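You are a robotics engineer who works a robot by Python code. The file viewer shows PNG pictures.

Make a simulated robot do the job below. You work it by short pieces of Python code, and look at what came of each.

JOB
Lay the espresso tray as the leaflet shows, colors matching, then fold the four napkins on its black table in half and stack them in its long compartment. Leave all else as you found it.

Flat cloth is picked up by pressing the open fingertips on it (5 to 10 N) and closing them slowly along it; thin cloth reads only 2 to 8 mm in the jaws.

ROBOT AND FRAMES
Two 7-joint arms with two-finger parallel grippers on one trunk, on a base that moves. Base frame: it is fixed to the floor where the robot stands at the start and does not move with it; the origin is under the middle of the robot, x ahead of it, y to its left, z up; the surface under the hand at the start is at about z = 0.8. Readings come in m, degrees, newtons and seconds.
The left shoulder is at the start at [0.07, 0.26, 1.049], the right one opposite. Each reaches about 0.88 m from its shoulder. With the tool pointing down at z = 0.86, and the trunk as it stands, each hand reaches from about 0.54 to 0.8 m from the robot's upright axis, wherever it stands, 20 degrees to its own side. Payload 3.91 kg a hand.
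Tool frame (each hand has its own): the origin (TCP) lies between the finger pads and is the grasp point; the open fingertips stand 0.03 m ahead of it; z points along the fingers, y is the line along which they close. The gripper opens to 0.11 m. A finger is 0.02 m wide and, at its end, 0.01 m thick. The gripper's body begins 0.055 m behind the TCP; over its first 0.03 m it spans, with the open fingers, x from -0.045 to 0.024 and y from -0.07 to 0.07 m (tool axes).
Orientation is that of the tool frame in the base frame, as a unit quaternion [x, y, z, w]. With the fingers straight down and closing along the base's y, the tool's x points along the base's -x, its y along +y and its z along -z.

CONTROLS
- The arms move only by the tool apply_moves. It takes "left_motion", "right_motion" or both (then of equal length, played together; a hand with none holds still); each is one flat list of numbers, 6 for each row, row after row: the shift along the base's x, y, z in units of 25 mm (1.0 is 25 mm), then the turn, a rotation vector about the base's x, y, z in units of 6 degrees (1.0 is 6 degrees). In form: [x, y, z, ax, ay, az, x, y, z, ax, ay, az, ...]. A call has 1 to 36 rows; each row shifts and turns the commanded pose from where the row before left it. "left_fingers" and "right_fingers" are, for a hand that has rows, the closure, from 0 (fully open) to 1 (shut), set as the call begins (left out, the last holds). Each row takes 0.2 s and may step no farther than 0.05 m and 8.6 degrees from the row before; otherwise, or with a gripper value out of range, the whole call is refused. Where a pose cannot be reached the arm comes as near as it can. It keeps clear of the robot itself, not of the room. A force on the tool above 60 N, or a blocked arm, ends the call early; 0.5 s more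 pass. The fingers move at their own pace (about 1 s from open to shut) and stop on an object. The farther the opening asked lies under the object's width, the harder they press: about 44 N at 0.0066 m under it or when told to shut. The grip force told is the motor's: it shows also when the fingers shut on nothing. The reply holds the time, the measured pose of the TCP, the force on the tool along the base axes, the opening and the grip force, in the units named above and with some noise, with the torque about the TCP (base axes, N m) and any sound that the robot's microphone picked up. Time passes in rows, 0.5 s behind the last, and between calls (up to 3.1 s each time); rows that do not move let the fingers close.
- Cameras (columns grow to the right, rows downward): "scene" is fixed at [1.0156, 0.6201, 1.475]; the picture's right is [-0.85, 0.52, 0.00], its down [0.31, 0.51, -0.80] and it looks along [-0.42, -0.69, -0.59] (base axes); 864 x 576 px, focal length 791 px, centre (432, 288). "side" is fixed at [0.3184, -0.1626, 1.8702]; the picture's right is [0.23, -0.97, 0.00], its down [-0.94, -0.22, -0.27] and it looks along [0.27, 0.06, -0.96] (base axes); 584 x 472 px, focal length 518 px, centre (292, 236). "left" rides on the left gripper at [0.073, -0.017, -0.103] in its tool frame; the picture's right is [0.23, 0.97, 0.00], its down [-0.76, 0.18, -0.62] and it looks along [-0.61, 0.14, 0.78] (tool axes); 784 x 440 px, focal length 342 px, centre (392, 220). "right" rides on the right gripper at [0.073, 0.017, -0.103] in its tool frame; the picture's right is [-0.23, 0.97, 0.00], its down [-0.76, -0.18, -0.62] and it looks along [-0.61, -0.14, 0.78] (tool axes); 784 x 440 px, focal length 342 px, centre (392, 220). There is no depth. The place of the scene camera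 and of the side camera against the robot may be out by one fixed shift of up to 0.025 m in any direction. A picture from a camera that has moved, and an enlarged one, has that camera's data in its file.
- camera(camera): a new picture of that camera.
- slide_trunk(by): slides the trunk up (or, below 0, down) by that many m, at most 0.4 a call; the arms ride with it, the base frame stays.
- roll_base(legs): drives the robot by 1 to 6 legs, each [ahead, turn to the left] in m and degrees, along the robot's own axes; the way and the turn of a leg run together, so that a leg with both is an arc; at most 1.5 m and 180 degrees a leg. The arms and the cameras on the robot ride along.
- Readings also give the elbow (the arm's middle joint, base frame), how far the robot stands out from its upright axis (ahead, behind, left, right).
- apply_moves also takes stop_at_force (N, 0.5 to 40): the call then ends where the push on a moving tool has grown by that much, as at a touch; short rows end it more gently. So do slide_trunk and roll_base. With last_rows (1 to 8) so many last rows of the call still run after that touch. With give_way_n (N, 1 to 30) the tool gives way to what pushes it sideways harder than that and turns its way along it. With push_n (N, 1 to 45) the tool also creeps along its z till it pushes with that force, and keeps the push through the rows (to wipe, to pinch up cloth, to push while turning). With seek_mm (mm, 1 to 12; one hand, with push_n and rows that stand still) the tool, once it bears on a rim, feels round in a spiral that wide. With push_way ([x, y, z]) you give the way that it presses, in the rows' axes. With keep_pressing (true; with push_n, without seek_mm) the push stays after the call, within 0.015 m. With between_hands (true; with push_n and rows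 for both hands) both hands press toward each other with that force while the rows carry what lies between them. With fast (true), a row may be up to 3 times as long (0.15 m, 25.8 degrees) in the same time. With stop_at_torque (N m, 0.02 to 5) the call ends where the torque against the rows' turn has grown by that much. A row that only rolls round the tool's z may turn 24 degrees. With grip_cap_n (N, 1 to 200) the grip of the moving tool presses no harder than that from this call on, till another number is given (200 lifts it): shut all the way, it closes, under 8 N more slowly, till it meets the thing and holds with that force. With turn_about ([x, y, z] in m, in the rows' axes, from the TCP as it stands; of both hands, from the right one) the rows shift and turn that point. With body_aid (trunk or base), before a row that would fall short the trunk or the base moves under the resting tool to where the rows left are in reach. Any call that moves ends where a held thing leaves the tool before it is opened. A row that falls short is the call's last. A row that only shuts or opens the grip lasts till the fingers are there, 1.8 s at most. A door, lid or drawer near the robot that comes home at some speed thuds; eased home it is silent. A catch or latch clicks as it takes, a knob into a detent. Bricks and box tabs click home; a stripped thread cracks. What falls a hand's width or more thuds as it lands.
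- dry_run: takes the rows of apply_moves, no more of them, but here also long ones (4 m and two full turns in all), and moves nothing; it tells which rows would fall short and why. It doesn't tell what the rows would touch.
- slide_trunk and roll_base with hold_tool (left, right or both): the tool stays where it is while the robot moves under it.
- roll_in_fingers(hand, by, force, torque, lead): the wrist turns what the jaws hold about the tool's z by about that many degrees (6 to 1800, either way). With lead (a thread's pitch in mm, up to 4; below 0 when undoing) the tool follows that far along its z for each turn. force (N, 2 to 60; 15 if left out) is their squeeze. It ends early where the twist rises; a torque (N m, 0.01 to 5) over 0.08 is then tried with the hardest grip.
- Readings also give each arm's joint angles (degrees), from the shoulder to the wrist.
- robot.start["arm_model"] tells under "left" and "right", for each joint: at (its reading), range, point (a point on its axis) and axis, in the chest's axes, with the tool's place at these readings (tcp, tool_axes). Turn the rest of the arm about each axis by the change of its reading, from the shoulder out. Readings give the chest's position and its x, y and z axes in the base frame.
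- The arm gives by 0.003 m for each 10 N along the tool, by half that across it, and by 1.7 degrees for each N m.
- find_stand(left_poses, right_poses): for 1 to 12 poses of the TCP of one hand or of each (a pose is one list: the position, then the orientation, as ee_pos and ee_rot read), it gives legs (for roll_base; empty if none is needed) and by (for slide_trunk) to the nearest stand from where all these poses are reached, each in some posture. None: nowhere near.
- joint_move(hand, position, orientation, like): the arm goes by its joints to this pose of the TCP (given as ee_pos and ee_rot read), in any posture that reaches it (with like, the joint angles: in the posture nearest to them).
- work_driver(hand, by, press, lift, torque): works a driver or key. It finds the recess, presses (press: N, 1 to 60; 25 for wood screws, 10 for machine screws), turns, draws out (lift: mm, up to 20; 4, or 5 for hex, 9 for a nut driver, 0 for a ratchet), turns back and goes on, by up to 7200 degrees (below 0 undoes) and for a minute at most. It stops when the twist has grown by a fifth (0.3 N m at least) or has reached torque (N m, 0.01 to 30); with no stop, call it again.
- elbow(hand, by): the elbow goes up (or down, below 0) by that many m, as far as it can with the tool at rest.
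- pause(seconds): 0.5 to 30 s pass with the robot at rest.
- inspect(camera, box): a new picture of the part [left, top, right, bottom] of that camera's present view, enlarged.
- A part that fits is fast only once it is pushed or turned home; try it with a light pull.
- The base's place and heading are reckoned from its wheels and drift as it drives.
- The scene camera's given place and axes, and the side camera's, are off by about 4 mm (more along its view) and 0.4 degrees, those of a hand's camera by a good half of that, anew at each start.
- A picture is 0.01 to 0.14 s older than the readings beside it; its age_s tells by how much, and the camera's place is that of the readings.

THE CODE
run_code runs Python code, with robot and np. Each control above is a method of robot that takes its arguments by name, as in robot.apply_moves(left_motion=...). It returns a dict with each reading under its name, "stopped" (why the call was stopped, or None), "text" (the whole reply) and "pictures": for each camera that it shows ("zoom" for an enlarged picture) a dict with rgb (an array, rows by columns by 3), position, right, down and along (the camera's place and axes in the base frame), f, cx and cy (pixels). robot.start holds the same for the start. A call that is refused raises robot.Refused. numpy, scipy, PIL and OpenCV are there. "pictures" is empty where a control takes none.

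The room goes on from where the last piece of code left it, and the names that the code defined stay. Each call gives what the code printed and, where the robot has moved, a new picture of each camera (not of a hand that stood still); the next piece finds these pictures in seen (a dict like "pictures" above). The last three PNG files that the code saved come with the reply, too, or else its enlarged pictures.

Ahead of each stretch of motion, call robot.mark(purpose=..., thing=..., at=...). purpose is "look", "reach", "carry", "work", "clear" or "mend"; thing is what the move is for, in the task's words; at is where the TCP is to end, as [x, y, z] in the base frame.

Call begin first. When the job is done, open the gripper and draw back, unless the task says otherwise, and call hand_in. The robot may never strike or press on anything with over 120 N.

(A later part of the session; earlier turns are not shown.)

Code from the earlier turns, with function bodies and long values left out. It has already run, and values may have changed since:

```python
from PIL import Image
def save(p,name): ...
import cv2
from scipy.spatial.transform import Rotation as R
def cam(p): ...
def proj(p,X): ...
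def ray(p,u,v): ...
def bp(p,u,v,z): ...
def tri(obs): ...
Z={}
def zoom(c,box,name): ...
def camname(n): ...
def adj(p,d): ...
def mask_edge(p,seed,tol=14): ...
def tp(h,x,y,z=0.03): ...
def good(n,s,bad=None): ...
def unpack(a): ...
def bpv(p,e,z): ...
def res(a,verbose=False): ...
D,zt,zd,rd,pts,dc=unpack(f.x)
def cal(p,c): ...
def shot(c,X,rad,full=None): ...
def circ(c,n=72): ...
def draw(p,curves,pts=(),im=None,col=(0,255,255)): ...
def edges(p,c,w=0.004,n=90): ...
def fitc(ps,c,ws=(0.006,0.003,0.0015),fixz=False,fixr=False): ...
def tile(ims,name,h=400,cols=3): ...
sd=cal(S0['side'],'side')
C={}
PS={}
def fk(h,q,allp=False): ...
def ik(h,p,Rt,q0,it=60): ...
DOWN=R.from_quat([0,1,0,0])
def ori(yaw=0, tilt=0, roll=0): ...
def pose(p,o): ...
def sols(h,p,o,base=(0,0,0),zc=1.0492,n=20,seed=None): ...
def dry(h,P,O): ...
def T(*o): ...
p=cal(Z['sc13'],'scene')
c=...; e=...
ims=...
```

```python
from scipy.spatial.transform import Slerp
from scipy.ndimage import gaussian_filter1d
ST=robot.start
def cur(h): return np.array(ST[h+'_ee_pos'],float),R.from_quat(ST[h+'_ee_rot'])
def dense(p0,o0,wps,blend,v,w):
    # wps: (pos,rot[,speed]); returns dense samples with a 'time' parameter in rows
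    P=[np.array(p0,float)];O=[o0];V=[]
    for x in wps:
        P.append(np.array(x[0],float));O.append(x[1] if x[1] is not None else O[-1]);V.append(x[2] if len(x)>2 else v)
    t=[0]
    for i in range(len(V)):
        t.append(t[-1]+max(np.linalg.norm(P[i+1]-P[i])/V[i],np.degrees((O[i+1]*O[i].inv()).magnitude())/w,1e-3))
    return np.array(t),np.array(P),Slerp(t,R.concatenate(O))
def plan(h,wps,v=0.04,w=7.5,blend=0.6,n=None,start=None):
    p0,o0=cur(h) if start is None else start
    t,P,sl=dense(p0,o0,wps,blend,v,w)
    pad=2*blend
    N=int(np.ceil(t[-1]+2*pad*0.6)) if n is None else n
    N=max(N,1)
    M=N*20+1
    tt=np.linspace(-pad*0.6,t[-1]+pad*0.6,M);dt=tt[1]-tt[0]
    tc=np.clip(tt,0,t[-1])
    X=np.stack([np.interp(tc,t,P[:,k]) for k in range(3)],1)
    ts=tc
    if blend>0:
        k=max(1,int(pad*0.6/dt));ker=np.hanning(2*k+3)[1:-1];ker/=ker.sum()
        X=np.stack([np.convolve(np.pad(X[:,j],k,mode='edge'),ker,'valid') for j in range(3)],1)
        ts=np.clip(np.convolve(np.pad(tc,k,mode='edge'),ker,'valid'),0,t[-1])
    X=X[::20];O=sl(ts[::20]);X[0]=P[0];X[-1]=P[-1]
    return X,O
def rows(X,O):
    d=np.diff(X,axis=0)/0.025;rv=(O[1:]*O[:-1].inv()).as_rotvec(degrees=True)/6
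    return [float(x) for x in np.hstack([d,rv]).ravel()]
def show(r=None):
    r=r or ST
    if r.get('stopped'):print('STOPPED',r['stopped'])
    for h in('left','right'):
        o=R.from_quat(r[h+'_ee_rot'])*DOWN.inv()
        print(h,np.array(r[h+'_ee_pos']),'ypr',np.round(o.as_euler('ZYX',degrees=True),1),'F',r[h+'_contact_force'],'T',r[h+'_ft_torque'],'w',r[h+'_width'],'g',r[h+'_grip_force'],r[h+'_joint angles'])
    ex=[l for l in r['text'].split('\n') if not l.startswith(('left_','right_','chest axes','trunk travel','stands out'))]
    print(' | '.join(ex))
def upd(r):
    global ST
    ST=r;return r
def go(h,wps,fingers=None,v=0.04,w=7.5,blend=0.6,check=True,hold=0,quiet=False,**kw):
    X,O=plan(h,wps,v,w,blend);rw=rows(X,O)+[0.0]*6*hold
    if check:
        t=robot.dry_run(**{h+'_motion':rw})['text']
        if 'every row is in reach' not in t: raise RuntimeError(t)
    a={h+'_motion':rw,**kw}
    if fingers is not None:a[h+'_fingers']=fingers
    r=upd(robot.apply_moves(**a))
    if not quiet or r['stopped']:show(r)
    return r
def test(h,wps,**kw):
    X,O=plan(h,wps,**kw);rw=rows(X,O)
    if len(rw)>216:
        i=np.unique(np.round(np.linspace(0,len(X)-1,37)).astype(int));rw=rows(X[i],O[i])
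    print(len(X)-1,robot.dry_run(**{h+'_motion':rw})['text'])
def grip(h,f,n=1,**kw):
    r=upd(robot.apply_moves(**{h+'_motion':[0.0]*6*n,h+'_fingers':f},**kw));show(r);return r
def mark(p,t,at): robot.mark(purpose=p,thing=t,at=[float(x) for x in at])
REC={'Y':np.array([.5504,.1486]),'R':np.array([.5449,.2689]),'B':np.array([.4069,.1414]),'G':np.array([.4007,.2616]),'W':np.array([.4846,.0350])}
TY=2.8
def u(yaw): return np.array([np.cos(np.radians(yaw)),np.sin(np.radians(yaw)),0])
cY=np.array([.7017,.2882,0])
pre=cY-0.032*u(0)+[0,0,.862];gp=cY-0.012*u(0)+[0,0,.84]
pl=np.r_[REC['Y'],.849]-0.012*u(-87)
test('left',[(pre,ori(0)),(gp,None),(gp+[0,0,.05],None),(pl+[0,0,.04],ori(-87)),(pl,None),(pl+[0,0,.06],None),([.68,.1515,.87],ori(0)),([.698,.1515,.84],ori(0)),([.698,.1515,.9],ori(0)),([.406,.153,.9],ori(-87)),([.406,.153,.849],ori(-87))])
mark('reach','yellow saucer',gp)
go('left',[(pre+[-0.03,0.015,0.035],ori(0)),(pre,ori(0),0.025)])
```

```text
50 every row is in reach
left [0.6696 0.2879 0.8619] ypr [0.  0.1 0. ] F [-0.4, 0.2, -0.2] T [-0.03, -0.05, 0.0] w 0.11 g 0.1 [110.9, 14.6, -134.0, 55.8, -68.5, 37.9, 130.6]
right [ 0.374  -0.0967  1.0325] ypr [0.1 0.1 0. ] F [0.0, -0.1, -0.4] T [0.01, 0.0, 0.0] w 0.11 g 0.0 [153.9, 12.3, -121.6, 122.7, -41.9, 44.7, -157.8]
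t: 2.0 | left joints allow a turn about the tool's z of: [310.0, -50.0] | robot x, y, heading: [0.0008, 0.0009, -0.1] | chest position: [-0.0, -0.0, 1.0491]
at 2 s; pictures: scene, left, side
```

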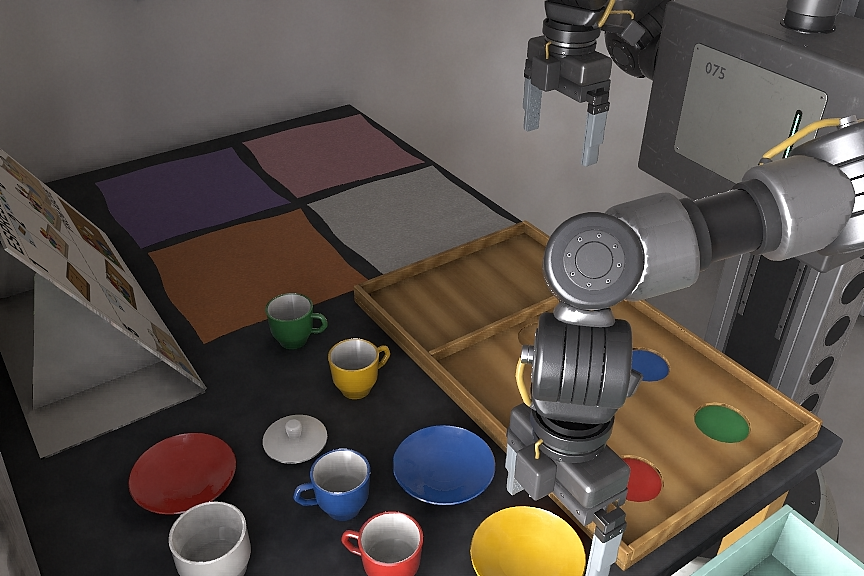

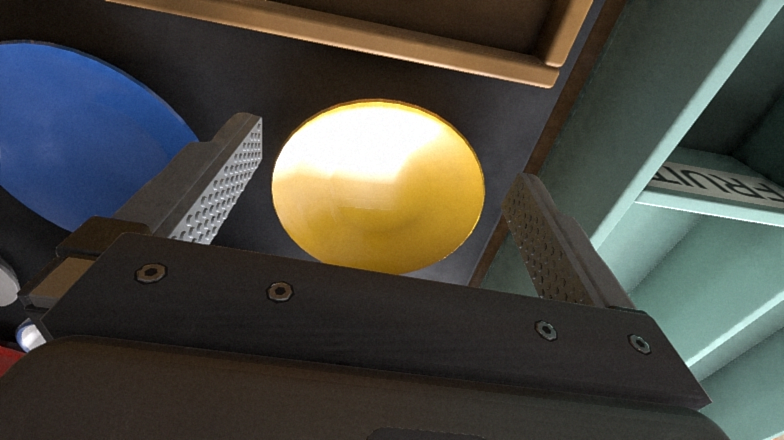

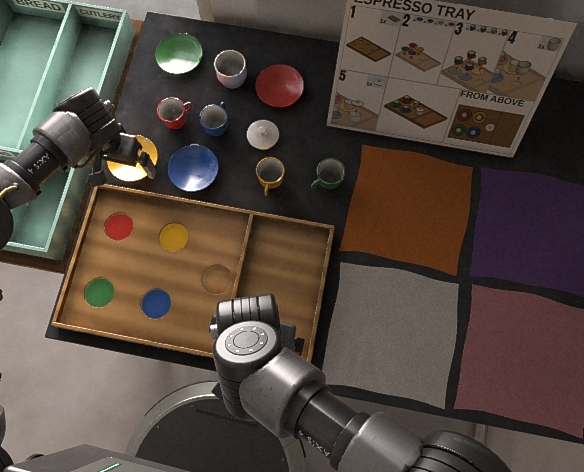

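```python
HC={}
for h in('left','right'):
    Q=R.from_quat(robot.start[h+'_ee_rot']);HC[h]=np.r_[Q.inv().apply(D[h][:3]),Q.inv().apply(D[h][3:])]
def hcal(p,h):
    Q=cur(h)[1];return adj(p,np.r_[Q.apply(HC[h][:3]),Q.apply(HC[h][3:])])
def hpic(h,box=None):
    p=robot.camera(camera=h)['pictures'][h] if box is None else robot.inspect(camera=h,box=box)['pictures']['zoom']
    return hcal(p,h)
def tool(h,X):
    P,Q=cur(h);return Q.inv().apply(np.array(X)-P)
def world(h,x):
    P,Q=cur(h);return P+Q.apply(x)
p=hpic('left',[220,80,560,290])
c,e=fitc([p],C['sY'],ws=(.004,.002,.001),fixz=True);print(c,e,tool('left',c[:3]))
c2,e=fitc([p],[*c[:3],.055],ws=(.001,),fixr=True);print(c2,e,tool('left',c2[:3]))
fe=[np.array([world('left',[x,y,z]) for z in np.linspace(-.02,.03,12)]) for x in(-.01,.01) for y in(-.055,.055)]
im=draw(p,[circ(c)]+fe);Image.fromarray(cv2.resize(im,None,fx=2,fy=2)).save('a.png')
```

```text
[0.7005 0.2874 0.8204 0.0536] 0.00013402436011792154 [-0.031  -0.0005  0.0414]
[0.7013 0.2875 0.8188 0.055 ] 0.00014223811645825216 [-0.0318 -0.0004  0.0431]
at 2 s; pictures: a.png
```

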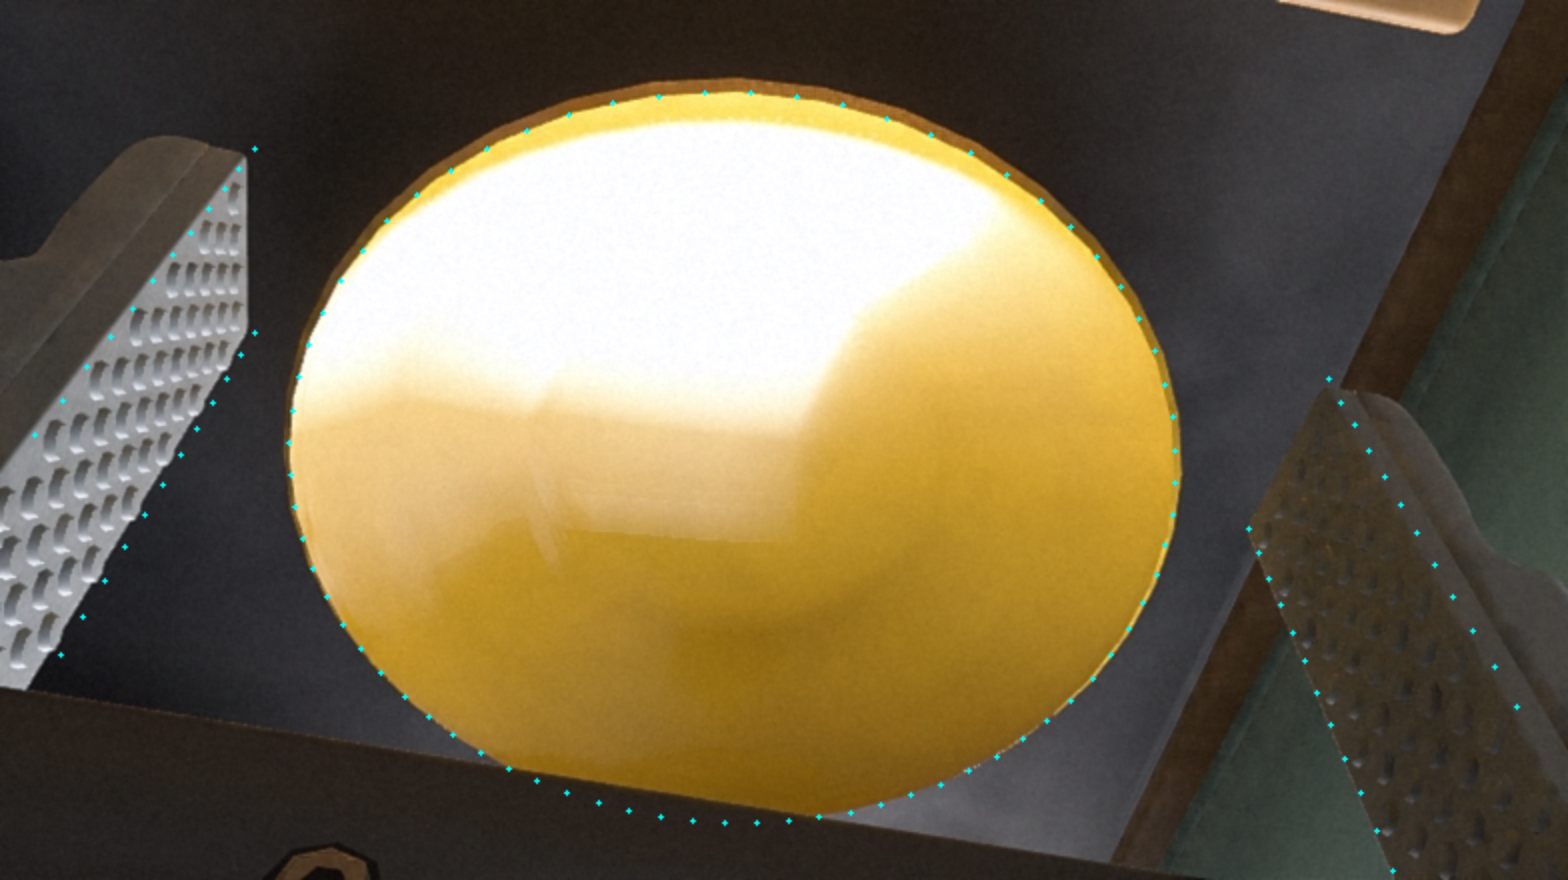

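```python
go('left',[([.674,.2877,.841],ori(0),0.015),([.688,.2877,.840],ori(0),0.006)],blend=0.5)
p=hpic('left',[220,60,560,290])
c2,e=fitc([p],[.7013,.2875,.8188,.055],ws=(.003,.001,),fixr=True);print(c2,e,tool('left',c2[:3]))
im=draw(p,[circ(c2)]);Image.fromarray(cv2.resize(im,None,fx=2,fy=2)).save('a.png')
```

```text
left [0.6884 0.288  0.8403] ypr [-0.   0.1 -0.1] F [-0.2, -0.1, 0.1] T [0.01, -0.03, 0.0] w 0.11 g 0.0 [106.8, 10.8, -137.7, 46.5, -66.9, 42.0, 127.5]
right [ 0.3743 -0.0967  1.0323] ypr [0.1 0.1 0. ] F [-0.1, 0.2, -0.7] T [-0.04, -0.03, -0.01] w 0.11 g 0.1 [153.9, 12.3, -121.6, 122.7, -41.9, 44.7, -157.8]
t: 3.3 | left joints allow a turn about the tool's z of: [310.0, -60.0] | robot x, y, heading: [0.0008, 0.0009, -0.1] | chest position: [0.0004, -0.0, 1.0491]
[0.703  0.2878 0.8172 0.055 ] 0.00013754333247639403 [-0.0146 -0.0002  0.0231]
at 3 s; pictures: scene, left, side, a.png
```

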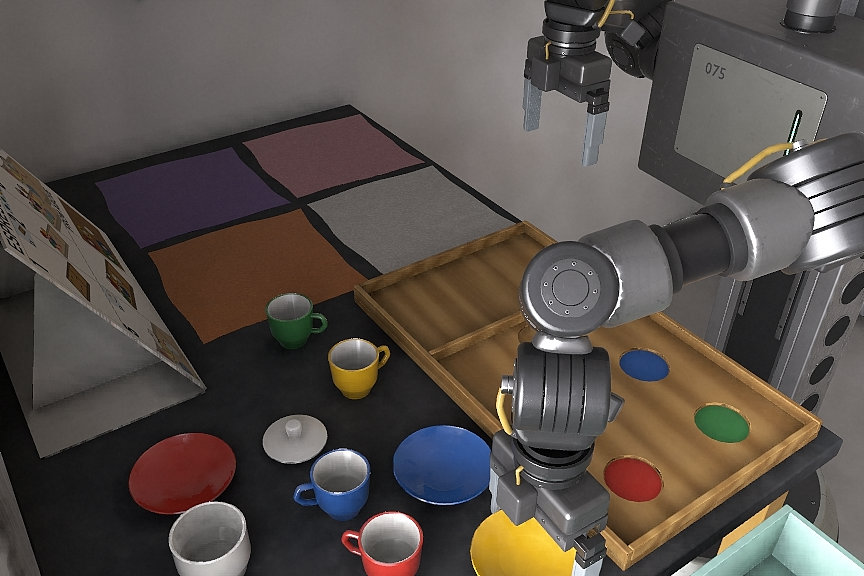

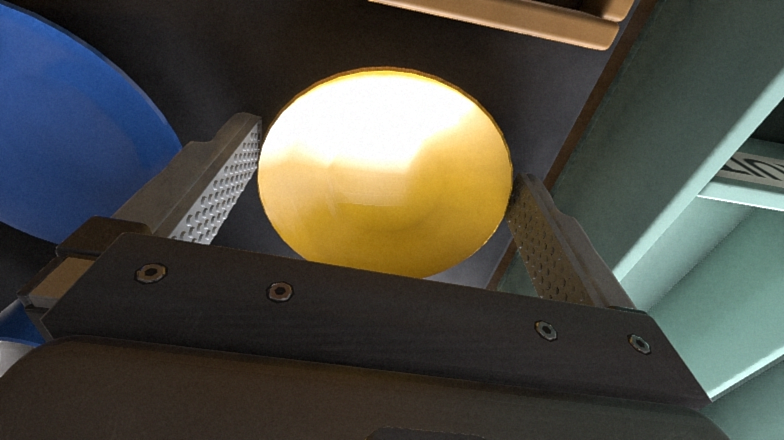

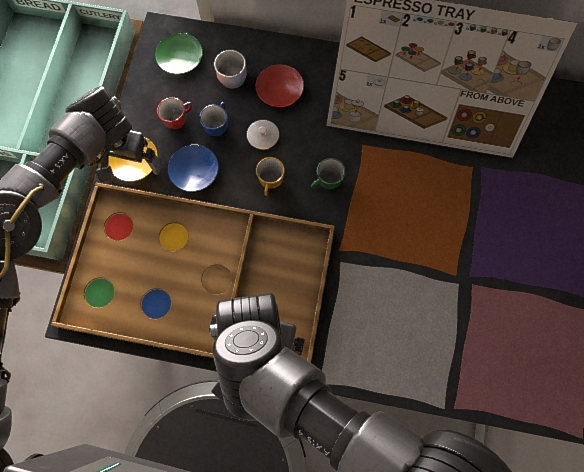

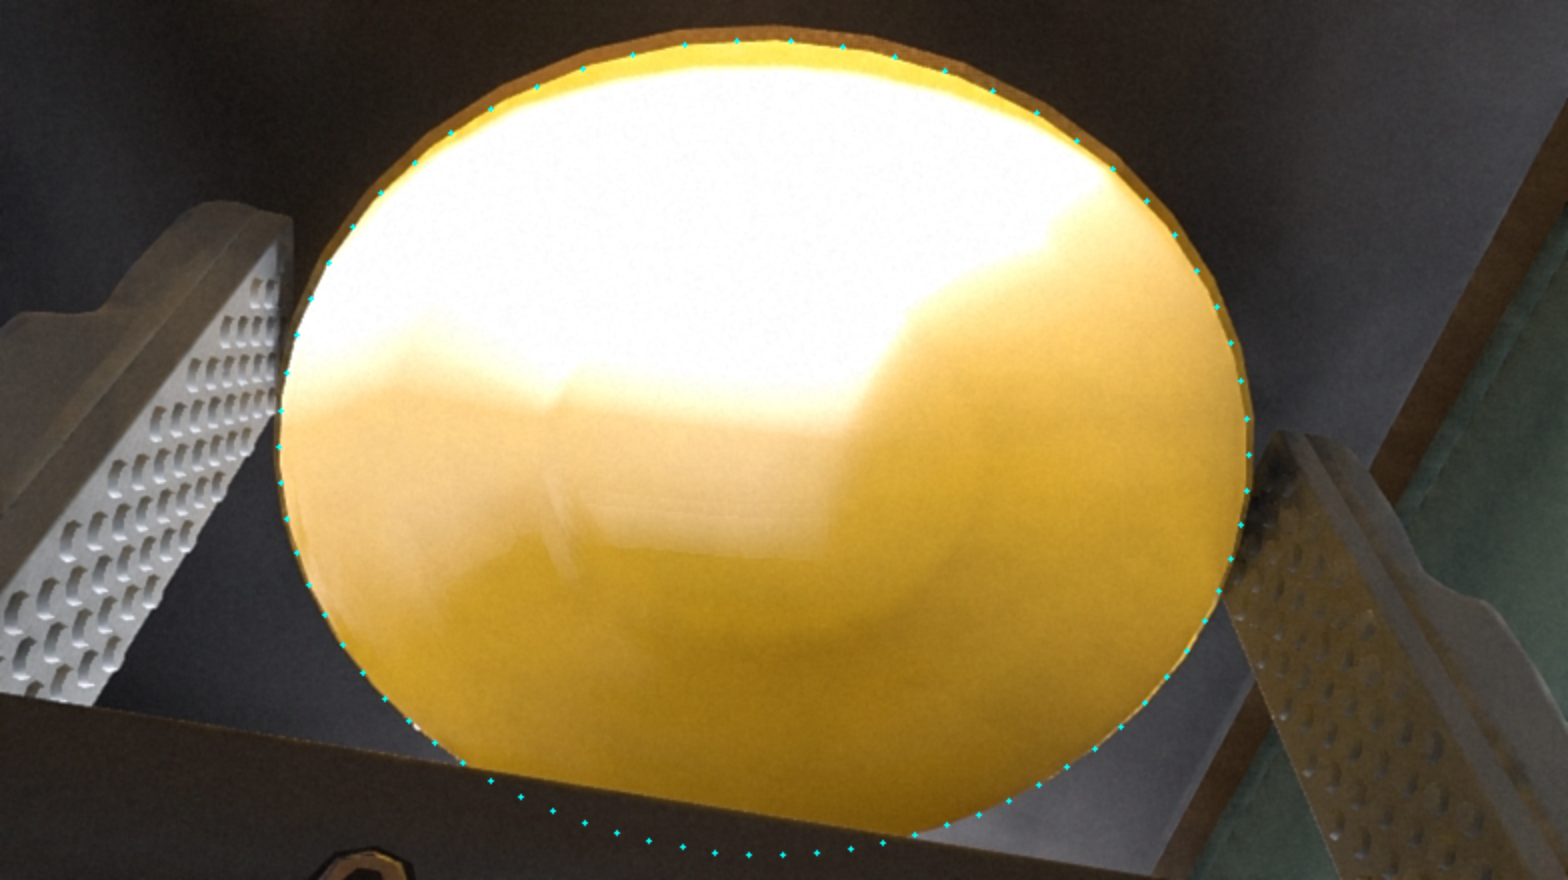

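```python
ps=shot('scene',C['sY'][:3],0.075);print('before',fitc([ps],[.7011,.2882,.8204,.0549],ws=(.002,.001),fixz=True,fixr=True))
go('left',[([.6925,.2879,.840],ori(0),0.004)],blend=0.3,quiet=True)
ps=shot('scene',C['sY'][:3],0.075);print('slid',fitc([ps],[.7011,.2882,.8204,.0549],ws=(.005,.002,.001),fixz=True,fixr=True))
grip('left',1.0,grip_cap_n=22)
ps=shot('scene',C['sY'][:3],0.075);print('after',fitc([ps],[.7011,.2882,.8204,.0549],ws=(.005,.002,.001),fixz=True,fixr=True))
p=hpic('left',[220,60,560,290])
c2,e=fitc([p],[.7013,.2875,.8188,.0538],ws=(.005,.003,.001,),fixr=True);print(c2,e,tool('left',c2[:3]))
tile([draw(p,[circ(c2)]),ps['rgb']],'a.png',h=576)
```

```text
before (array([0.701 , 0.2882, 0.8204, 0.0549]), np.float64(0.00012693082346711473))
slid (array([0.7013, 0.2881, 0.8204, 0.0549]), np.float64(0.00017437708905882962))
left [0.6921 0.2873 0.8397] ypr [-0.  -0.2  0.3] F [-0.7, 0.1, 0.3] T [-0.08, 0.03, -0.02] w 0.109 g 20.5 [106.3, 9.8, -138.7, 44.7, -66.7, 42.8, 127.1]
right [ 0.3742 -0.0966  1.0324] ypr [0.1 0.1 0. ] F [-0.1, 0.1, -0.7] T [-0.03, -0.03, 0.0] w 0.11 g 0.0 [153.9, 12.3, -121.6, 122.7, -41.9, 44.7, -157.8]
t: 4.6 | left joints allow a turn about the tool's z of: [310.0, -60.0] | robot x, y, heading: [0.0008, 0.0009, -0.1] | chest position: [0.0003, 0.0001, 1.0491]
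after (array([0.7013, 0.288 , 0.8204, 0.0549]), np.float64(0.0001720763527915739))
[0.7011 0.287  0.8198 0.0538] 0.00014324256029237675 [-0.009  -0.0004  0.0199]
at 5 s; pictures: scene, left, side, a.png
```

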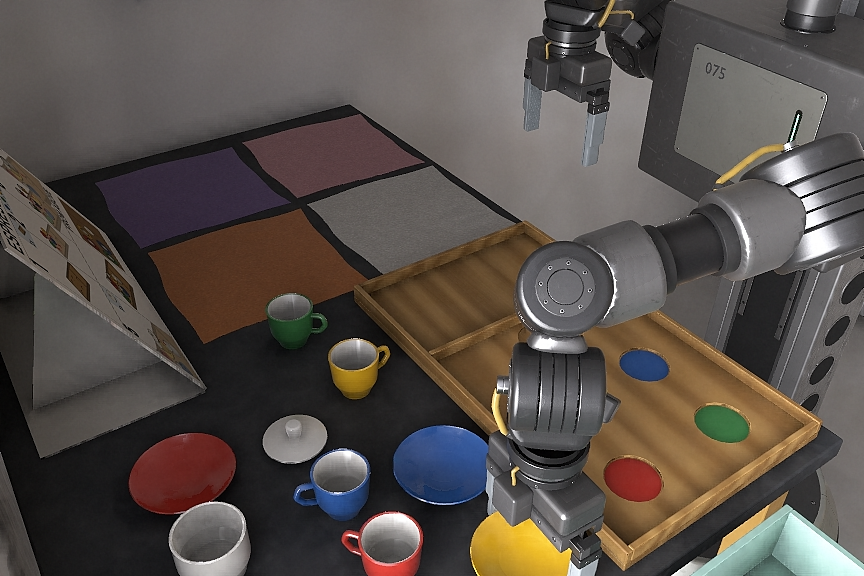

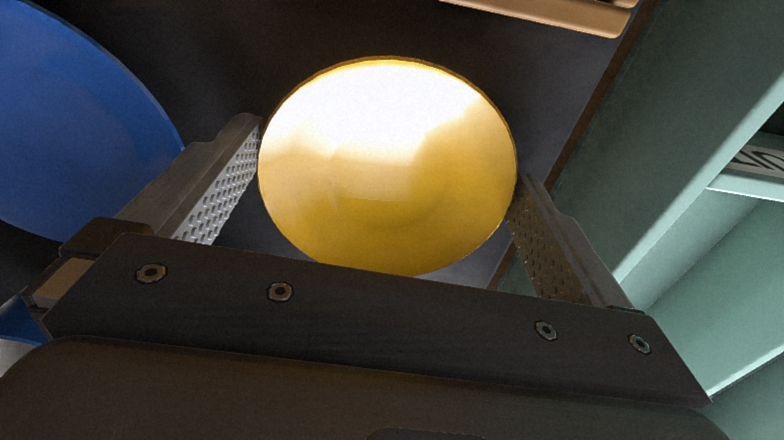

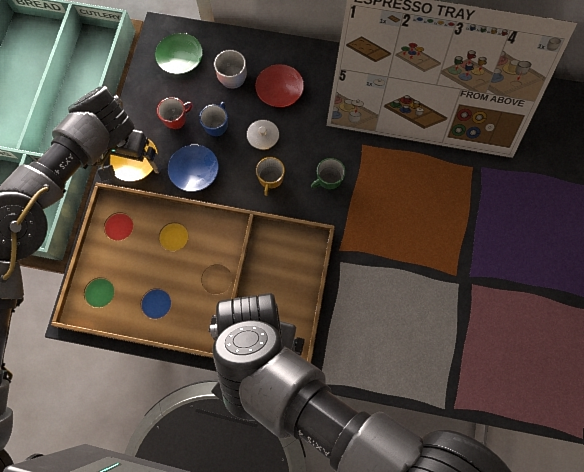

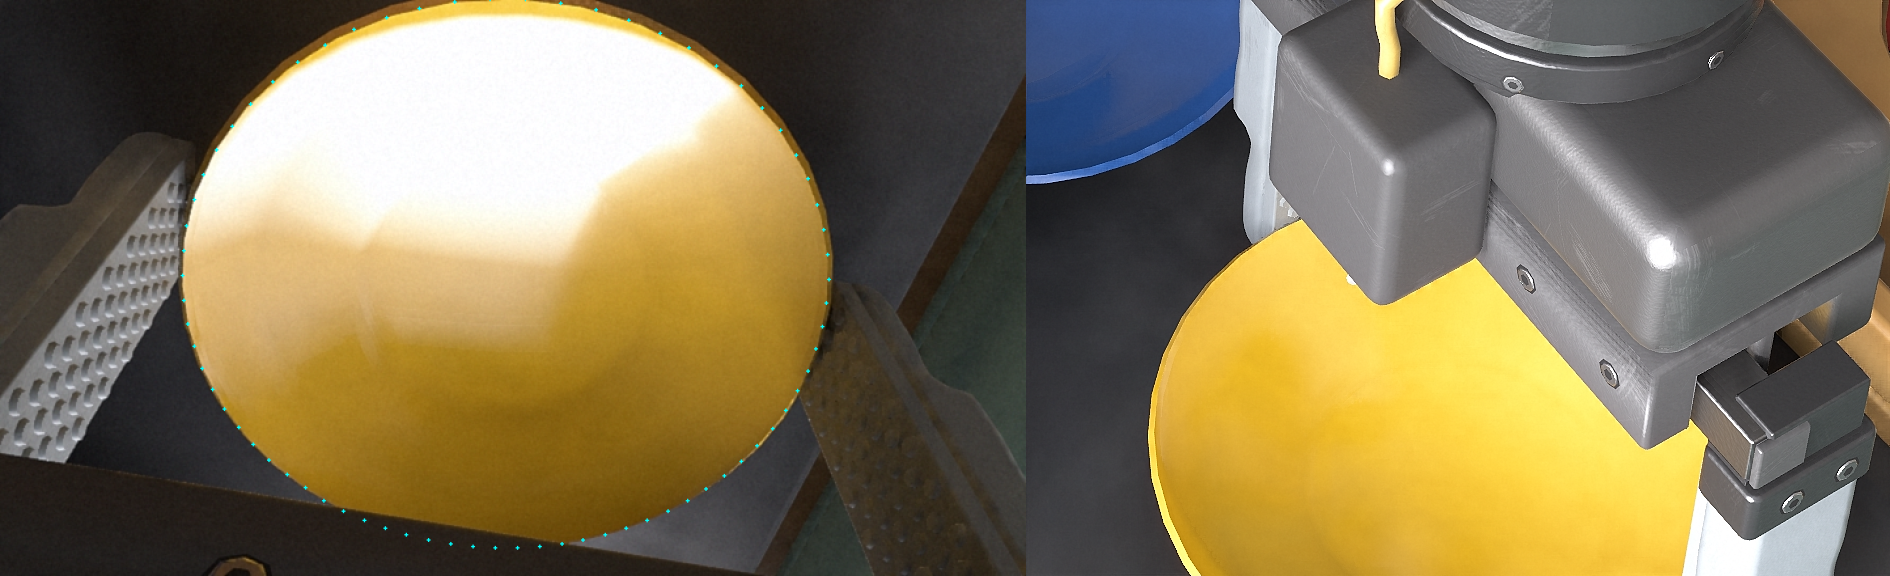

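```python
off=np.array([-.009,0,.0198])   # rim centre in tool frame
def tcp_for(xy,zrim,o,off): return np.r_[xy,zrim]-o.apply(off)
oP=ori(-90+TY)
pl=tcp_for(REC['Y'],.829,oP,off)
mark('carry','yellow saucer',pl)
go('left',[([.690,.2875,.885],ori(0),0.018)])
def fit3(p,c,r=.0538,ws=(.004,.002,.001)):
    return fitc([p],[*c,r],ws=ws,fixr=True)
p=hpic('left',[210,30,570,290])
c2,e=fit3(p,world('left',off));print(c2,e,tool('left',c2[:3]))
tile([draw(p,[circ(c2)])],'a.png',h=576)
```

```text
left [0.6903 0.2878 0.8851] ypr [0.  0.1 0. ] F [0.2, 0.1, -0.8] T [-0.03, 0.04, -0.01] w 0.109 g 19.9 [110.2, 8.3, -141.4, 42.9, -70.1, 48.4, 124.0]
right [ 0.3743 -0.0965  1.0323] ypr [0.1 0.1 0. ] F [0.1, 0.1, -0.6] T [-0.01, -0.01, 0.0] w 0.11 g 0.0 [153.9, 12.3, -121.6, 122.7, -41.9, 44.7, -157.8]
t: 5.8 | left joints allow a turn about the tool's z of: [300.0, -60.0] | robot x, y, heading: [0.0008, 0.0009, -0.1] | chest position: [0.0004, 0.0002, 1.0491]
[0.6991 0.2873 0.8651 0.0538] 0.00013465475262403048 [-0.0088 -0.0005  0.0199]
at 6 s; pictures: scene, left, side, a.png
```

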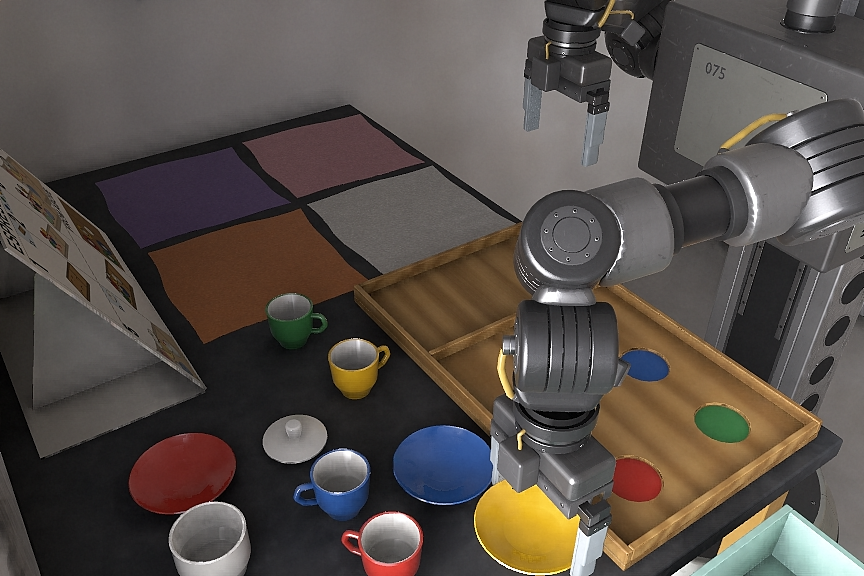

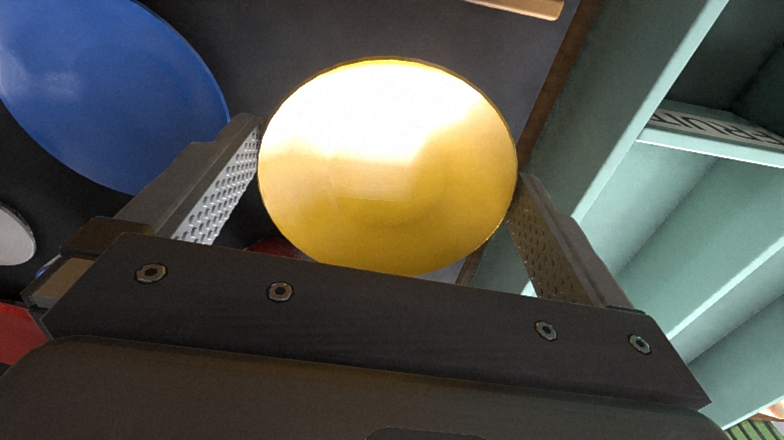

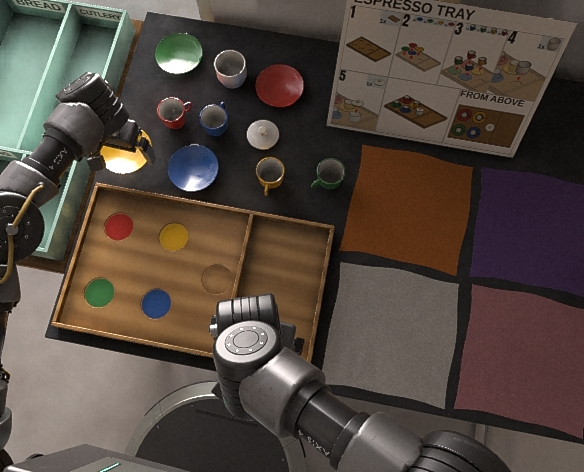

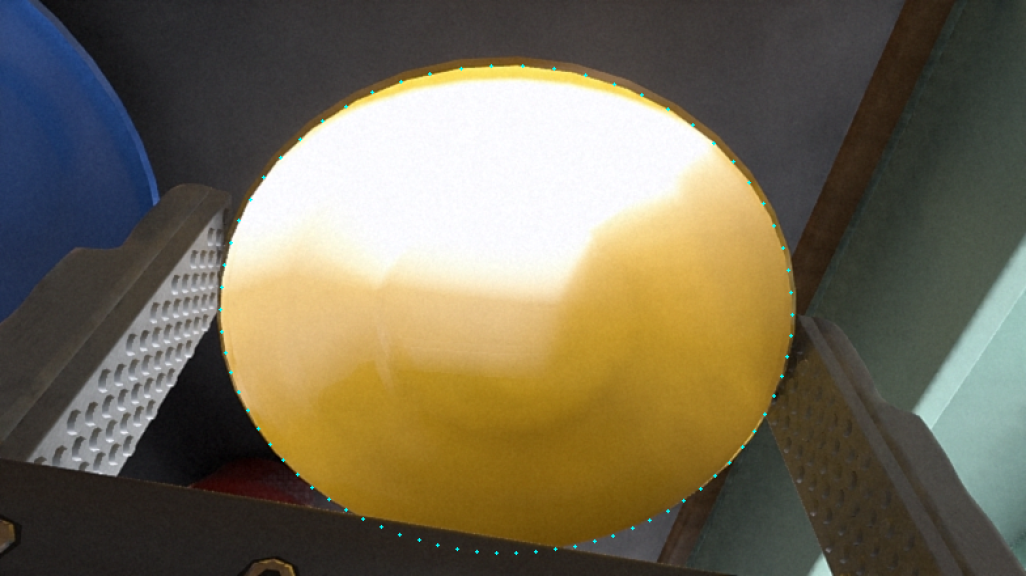

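```python
go('left',[(pl+[0,0,.04],oP),(pl+[0,0,.009],oP,0.015)],v=0.035)
p=hpic('left',[210,30,570,290])
c2,e=fit3(p,world('left',off));print(c2,e,tool('left',c2[:3]),'err',c2[:2]-REC['Y'])
ps=shot('scene',c2[:3],0.08);c3,e=fitc([ps],[*c2[:3],.0549],ws=(.003,.001),fixz=True,fixr=True);print('scene',c3,e)
pf=hpic('left')
tile([draw(pf,[circ(c2),circ([*REC['R'],.812,.031]),circ([*REC['B'],.812,.031]),circ([*REC['G'],.812,.031])]),draw(ps,[circ(c3)])],'a.png',h=576)
```

```text
left [0.5504 0.1578 0.8574] ypr [-87.   -0.2  -0.2] F [0.0, 0.0, -1.2] T [0.01, -0.01, 0.0] w 0.109 g 20.6 [118.5, 15.1, -125.6, 96.1, -59.7, 24.7, 82.0]
right [ 0.3741 -0.0967  1.0324] ypr [0.1 0.1 0. ] F [0.6, 0.0, -0.2] T [0.0, 0.07, 0.0] w 0.11 g 0.0 [153.8, 12.3, -121.6, 122.7, -41.8, 44.5, -157.8]
t: 9.4 | left joints allow a turn about the tool's z of: [260.0, -90.0] | robot x, y, heading: [0.0008, 0.0009, -0.1] | chest position: [0.0002, 0.0, 1.0499]
[0.5503 0.1504 0.8384 0.0538] 0.0001386501747787025 [-0.0073 -0.0005  0.0191] err [-0.0001  0.0018]
scene [0.5518 0.1503 0.8384 0.0549] 0.00015165931145707384
at 9 s; pictures: scene, left, side, a.png
```

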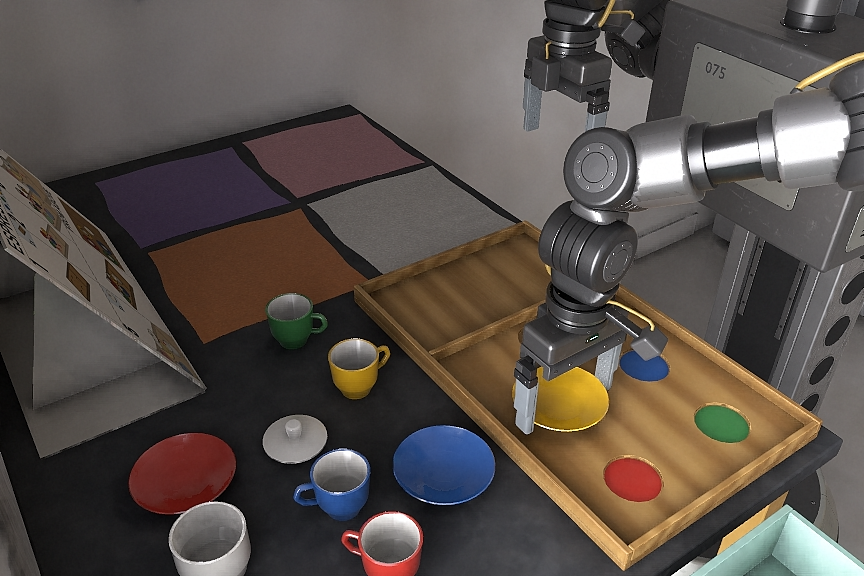

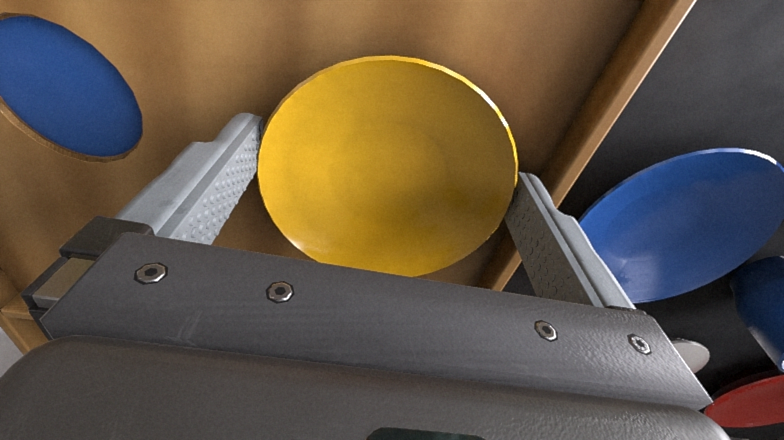

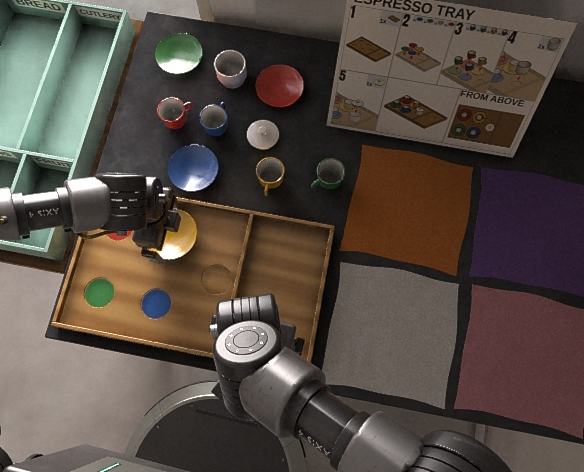

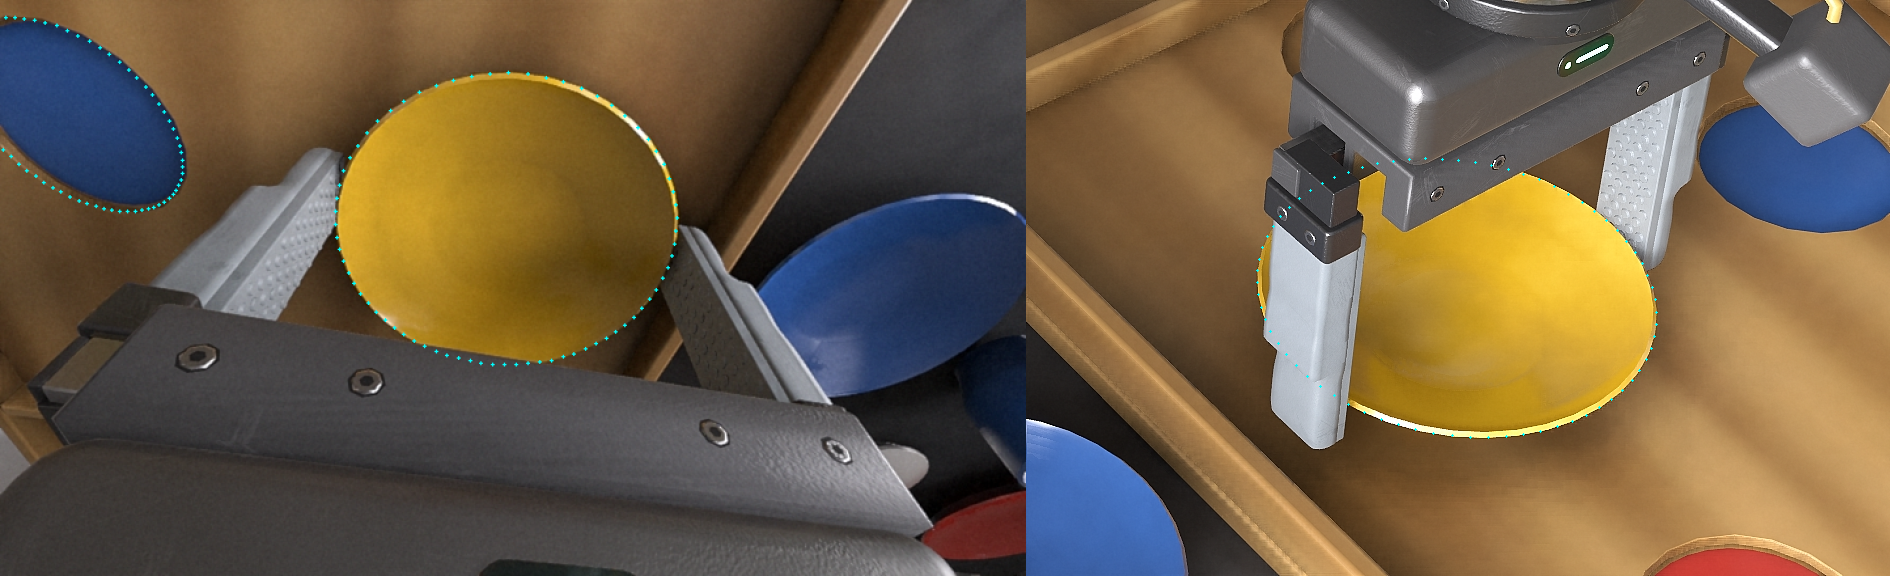

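```python
go('left',[([.5497,.1572,.846],oP,0.003)],blend=0,stop_at_force=3)
```

```text
STOPPED stopped in row 4 (left hand): the force on the tool changed by as much as was asked; the commanded pose now lies on the row's line, as far along as the tool got
left [0.5504 0.1574 0.8503] ypr [-87.4  -0.1  -0.2] F [-0.2, 0.3, -1.0] T [-0.04, -0.02, 0.0] w 0.109 g 20.5 [117.7, 15.0, -125.7, 96.1, -59.5, 23.9, 81.6]
right [ 0.3742 -0.0967  1.0323] ypr [0.1 0.1 0. ] F [0.1, 0.0, 0.0] T [-0.01, 0.0, 0.0] w 0.11 g 0.0 [153.8, 12.3, -121.6, 122.7, -41.8, 44.5, -157.8]
t: 10.9 | left joints allow a turn about the tool's z of: [260.0, -90.0] | robot x, y, heading: [0.0008, 0.0009, -0.1] | chest position: [0.0002, 0.0, 1.0498] | stopped in row 4 (left hand): the force on the tool changed by as much as was asked; the commanded pose now lies on the row's line, as far along as the tool got
at 11 s; pictures: scene, left, side
```

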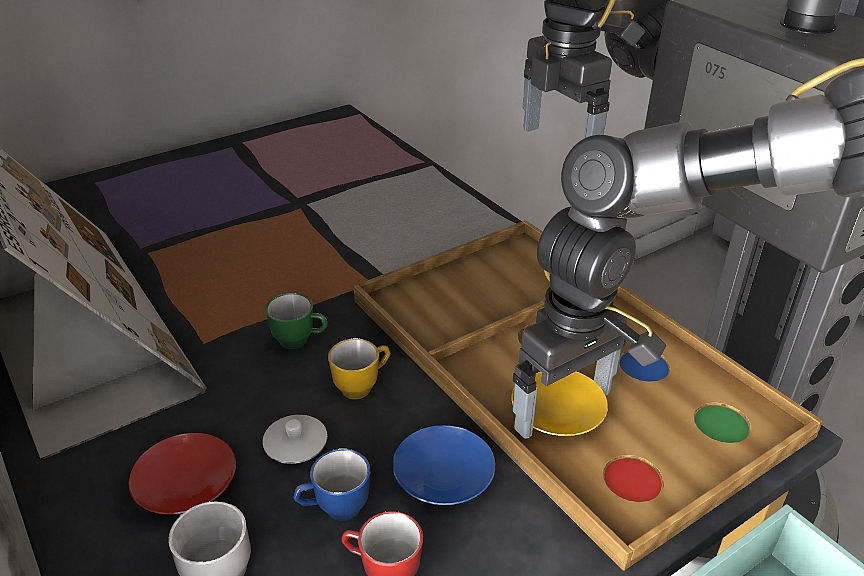

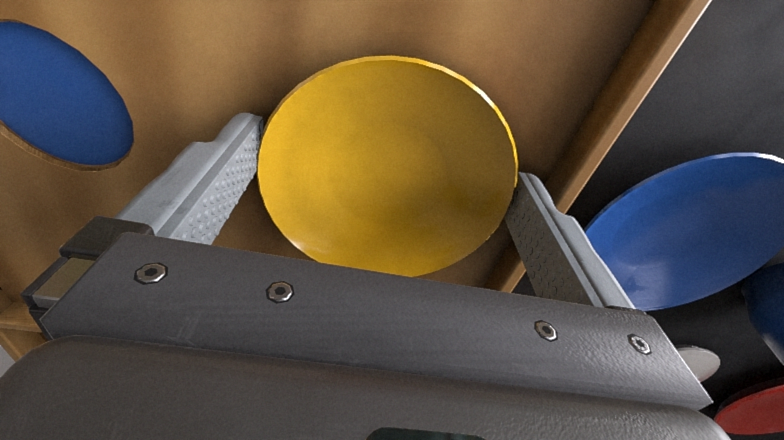

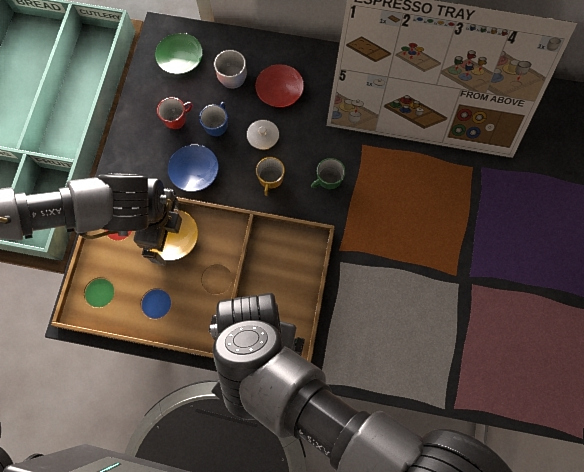

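```python
def release_saucer(yaw,name):
    P,Q=cur('left')
    mark('clear',name,P-0.02*u(yaw)+[0,0,.03])
    grip('left',0.0)
    return P
P=release_saucer(-87.2,'yellow saucer')
go('left',[(P-0.012*u(-87.2),oP,0.008),(P-0.02*u(-87.2)+[0,0,.03],oP,0.02)],blend=0.4,quiet=True)
p=hpic('left',[210,30,570,330])
c2,e=fitc([p],[*REC['Y'],.828,.055],ws=(.004,.002,.001),fixr=True);print(c2,e)
ps=shot('scene',c2[:3],0.08);c3,e=fitc([ps],[*REC['Y'],.8295,.0549],ws=(.003,.001),fixz=True,fixr=True);print('scene',c3,e)
tile([draw(p,[circ(c2)]),draw(ps,[circ(c3)])],'a.png',h=500)
```

```text
left [0.5499 0.1571 0.8502] ypr [-87.4  -0.1  -0.1] F [2.2, 0.4, 0.1] T [-0.03, -0.09, 0.02] w 0.11 g 0.0 [117.7, 15.1, -125.6, 96.4, -59.5, 23.7, 81.8]
right [ 0.3744 -0.0967  1.0323] ypr [0.1 0.1 0. ] F [0.2, -0.1, 0.1] T [0.01, 0.02, 0.0] w 0.11 g 0.0 [153.8, 12.3, -121.6, 122.7, -41.8, 44.5, -157.8]
t: 11.5 | left joints allow a turn about the tool's z of: [260.0, -90.0] | robot x, y, heading: [0.0008, 0.0009, -0.1] | chest position: [0.0005, 0.0, 1.0499]
[0.5508 0.1489 0.8283 0.055 ] 8.30329279718385e-05
scene [0.5509 0.1495 0.8295 0.0549] 7.480878568452004e-05
at 13 s; pictures: scene, left, side, a.png
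```

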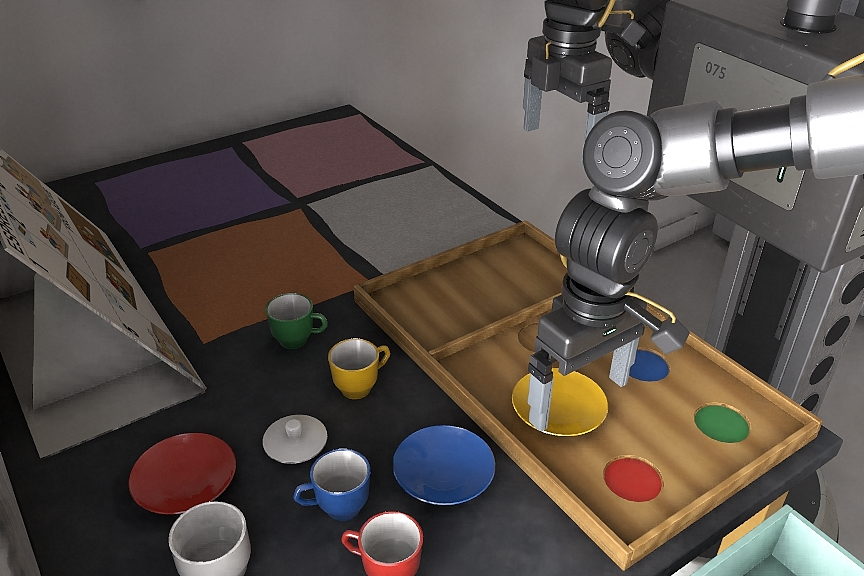

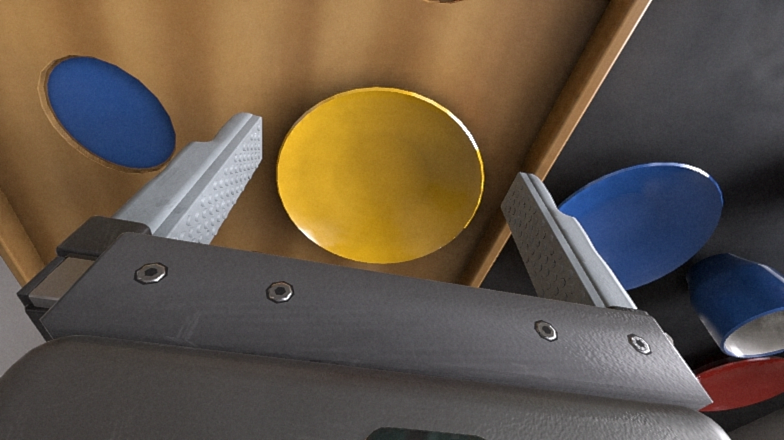

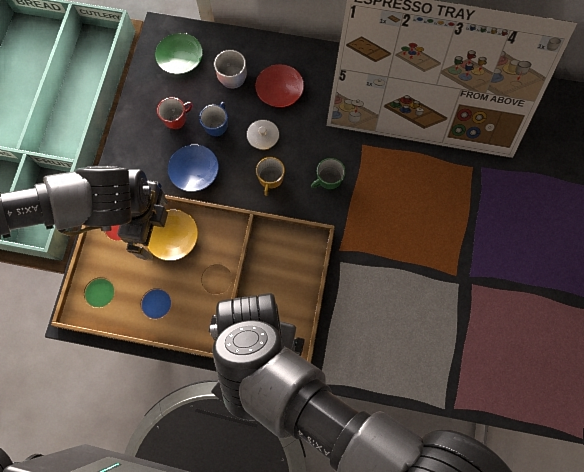

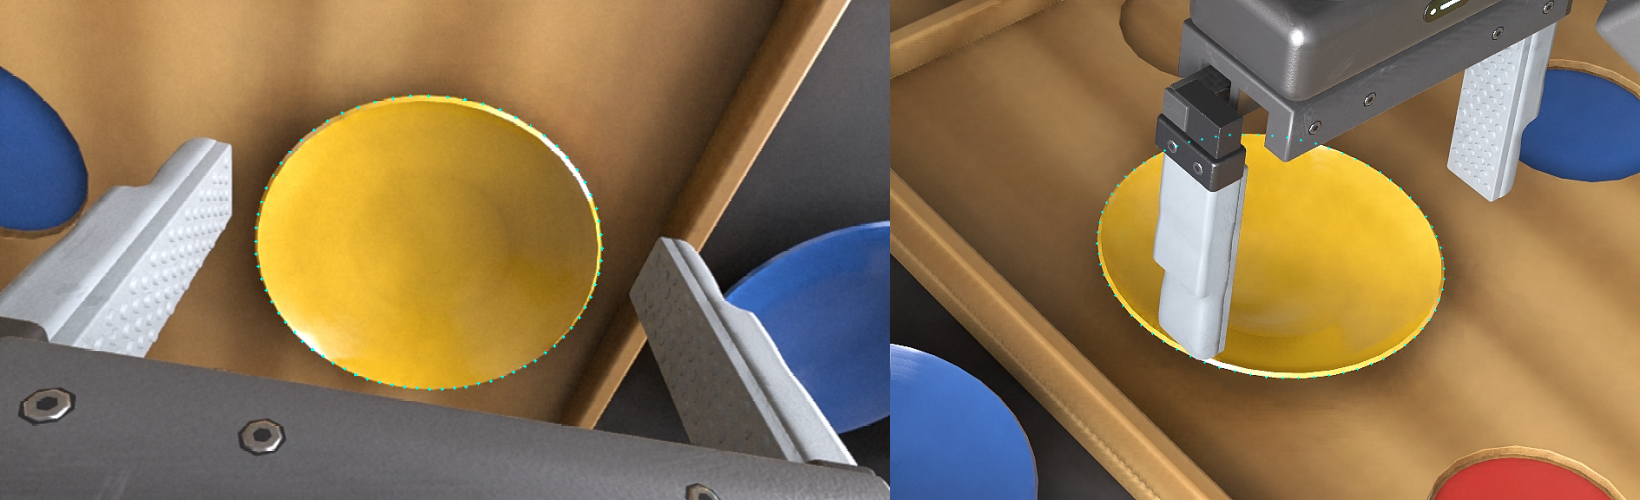

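```python
SA={'Y':c2[:2].copy()}
def meas_saucer(guess,name='a.png'):
    p=hpic('left',[200,50,580,330])
    c,e=fitc([p],[guess[0],guess[1],.8188,.055],ws=(.006,.003,.0012),fixr=True)
    cz,ez=fitc([p],[c[0],c[1],.8192,c[3]],ws=(.0012,),fixz=True)
    print('free z',c,round(e*1e3,2),'fixed z',cz,round(ez*1e3,2),'tool',tool('left',cz[:3]))
    tile([draw(p,[circ(cz)])],name,h=600)
    return cz
def approach_saucer(c,yaw,via=(),tilt=0,**kw):
    o=ori(yaw,tilt)
    pre=np.r_[c[:2],.862]-0.032*u(yaw)
    return go('left',list(via)+[(pre+[0,0,.018]-0.02*u(yaw),o),(pre,o,0.02)],**kw)
def take_saucer(c,yaw):
    o=ori(yaw);c=np.r_[c[:2],0]+0.0003*u(yaw+90)
    go('left',[(c-0.026*u(yaw)+[0,0,.841],o,0.015),(c-0.009*u(yaw)+[0,0,.840],o,0.006)],blend=0.5,quiet=True)
    grip('left',1.0,grip_cap_n=22)
cB=np.array([.7098,.151])
mark('reach','blue saucer',[.701,.153,.84])
approach_saucer(cB,-15)
cz=meas_saucer(cB)
```

```text
left [0.679  0.158  0.8622] ypr [-15.1   0.5  -0.1] F [0.0, 0.0, -0.2] T [-0.01, 0.0, 0.0] w 0.11 g 0.0 [106.7, -1.8, -131.4, 41.8, -73.8, 42.3, 118.4]
right [ 0.3742 -0.0968  1.0324] ypr [0.1 0.1 0. ] F [0.2, 0.2, -0.2] T [-0.03, 0.02, 0.01] w 0.11 g 0.0 [153.8, 12.3, -121.6, 122.7, -41.8, 44.5, -157.8]
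t: 15.9 | left joints allow a turn about the tool's z of: [310.0, -60.0] | robot x, y, heading: [0.0008, 0.0009, -0.1] | chest position: [0.0002, -0.0001, 1.0498]
free z [0.7102 0.1514 0.8181 0.055 ] 0.18 fixed z [0.7096 0.1514 0.8192 0.0546] 0.17 tool [-0.0315  0.0017  0.0427]
at 16 s; pictures: scene, left, side, a.png
```

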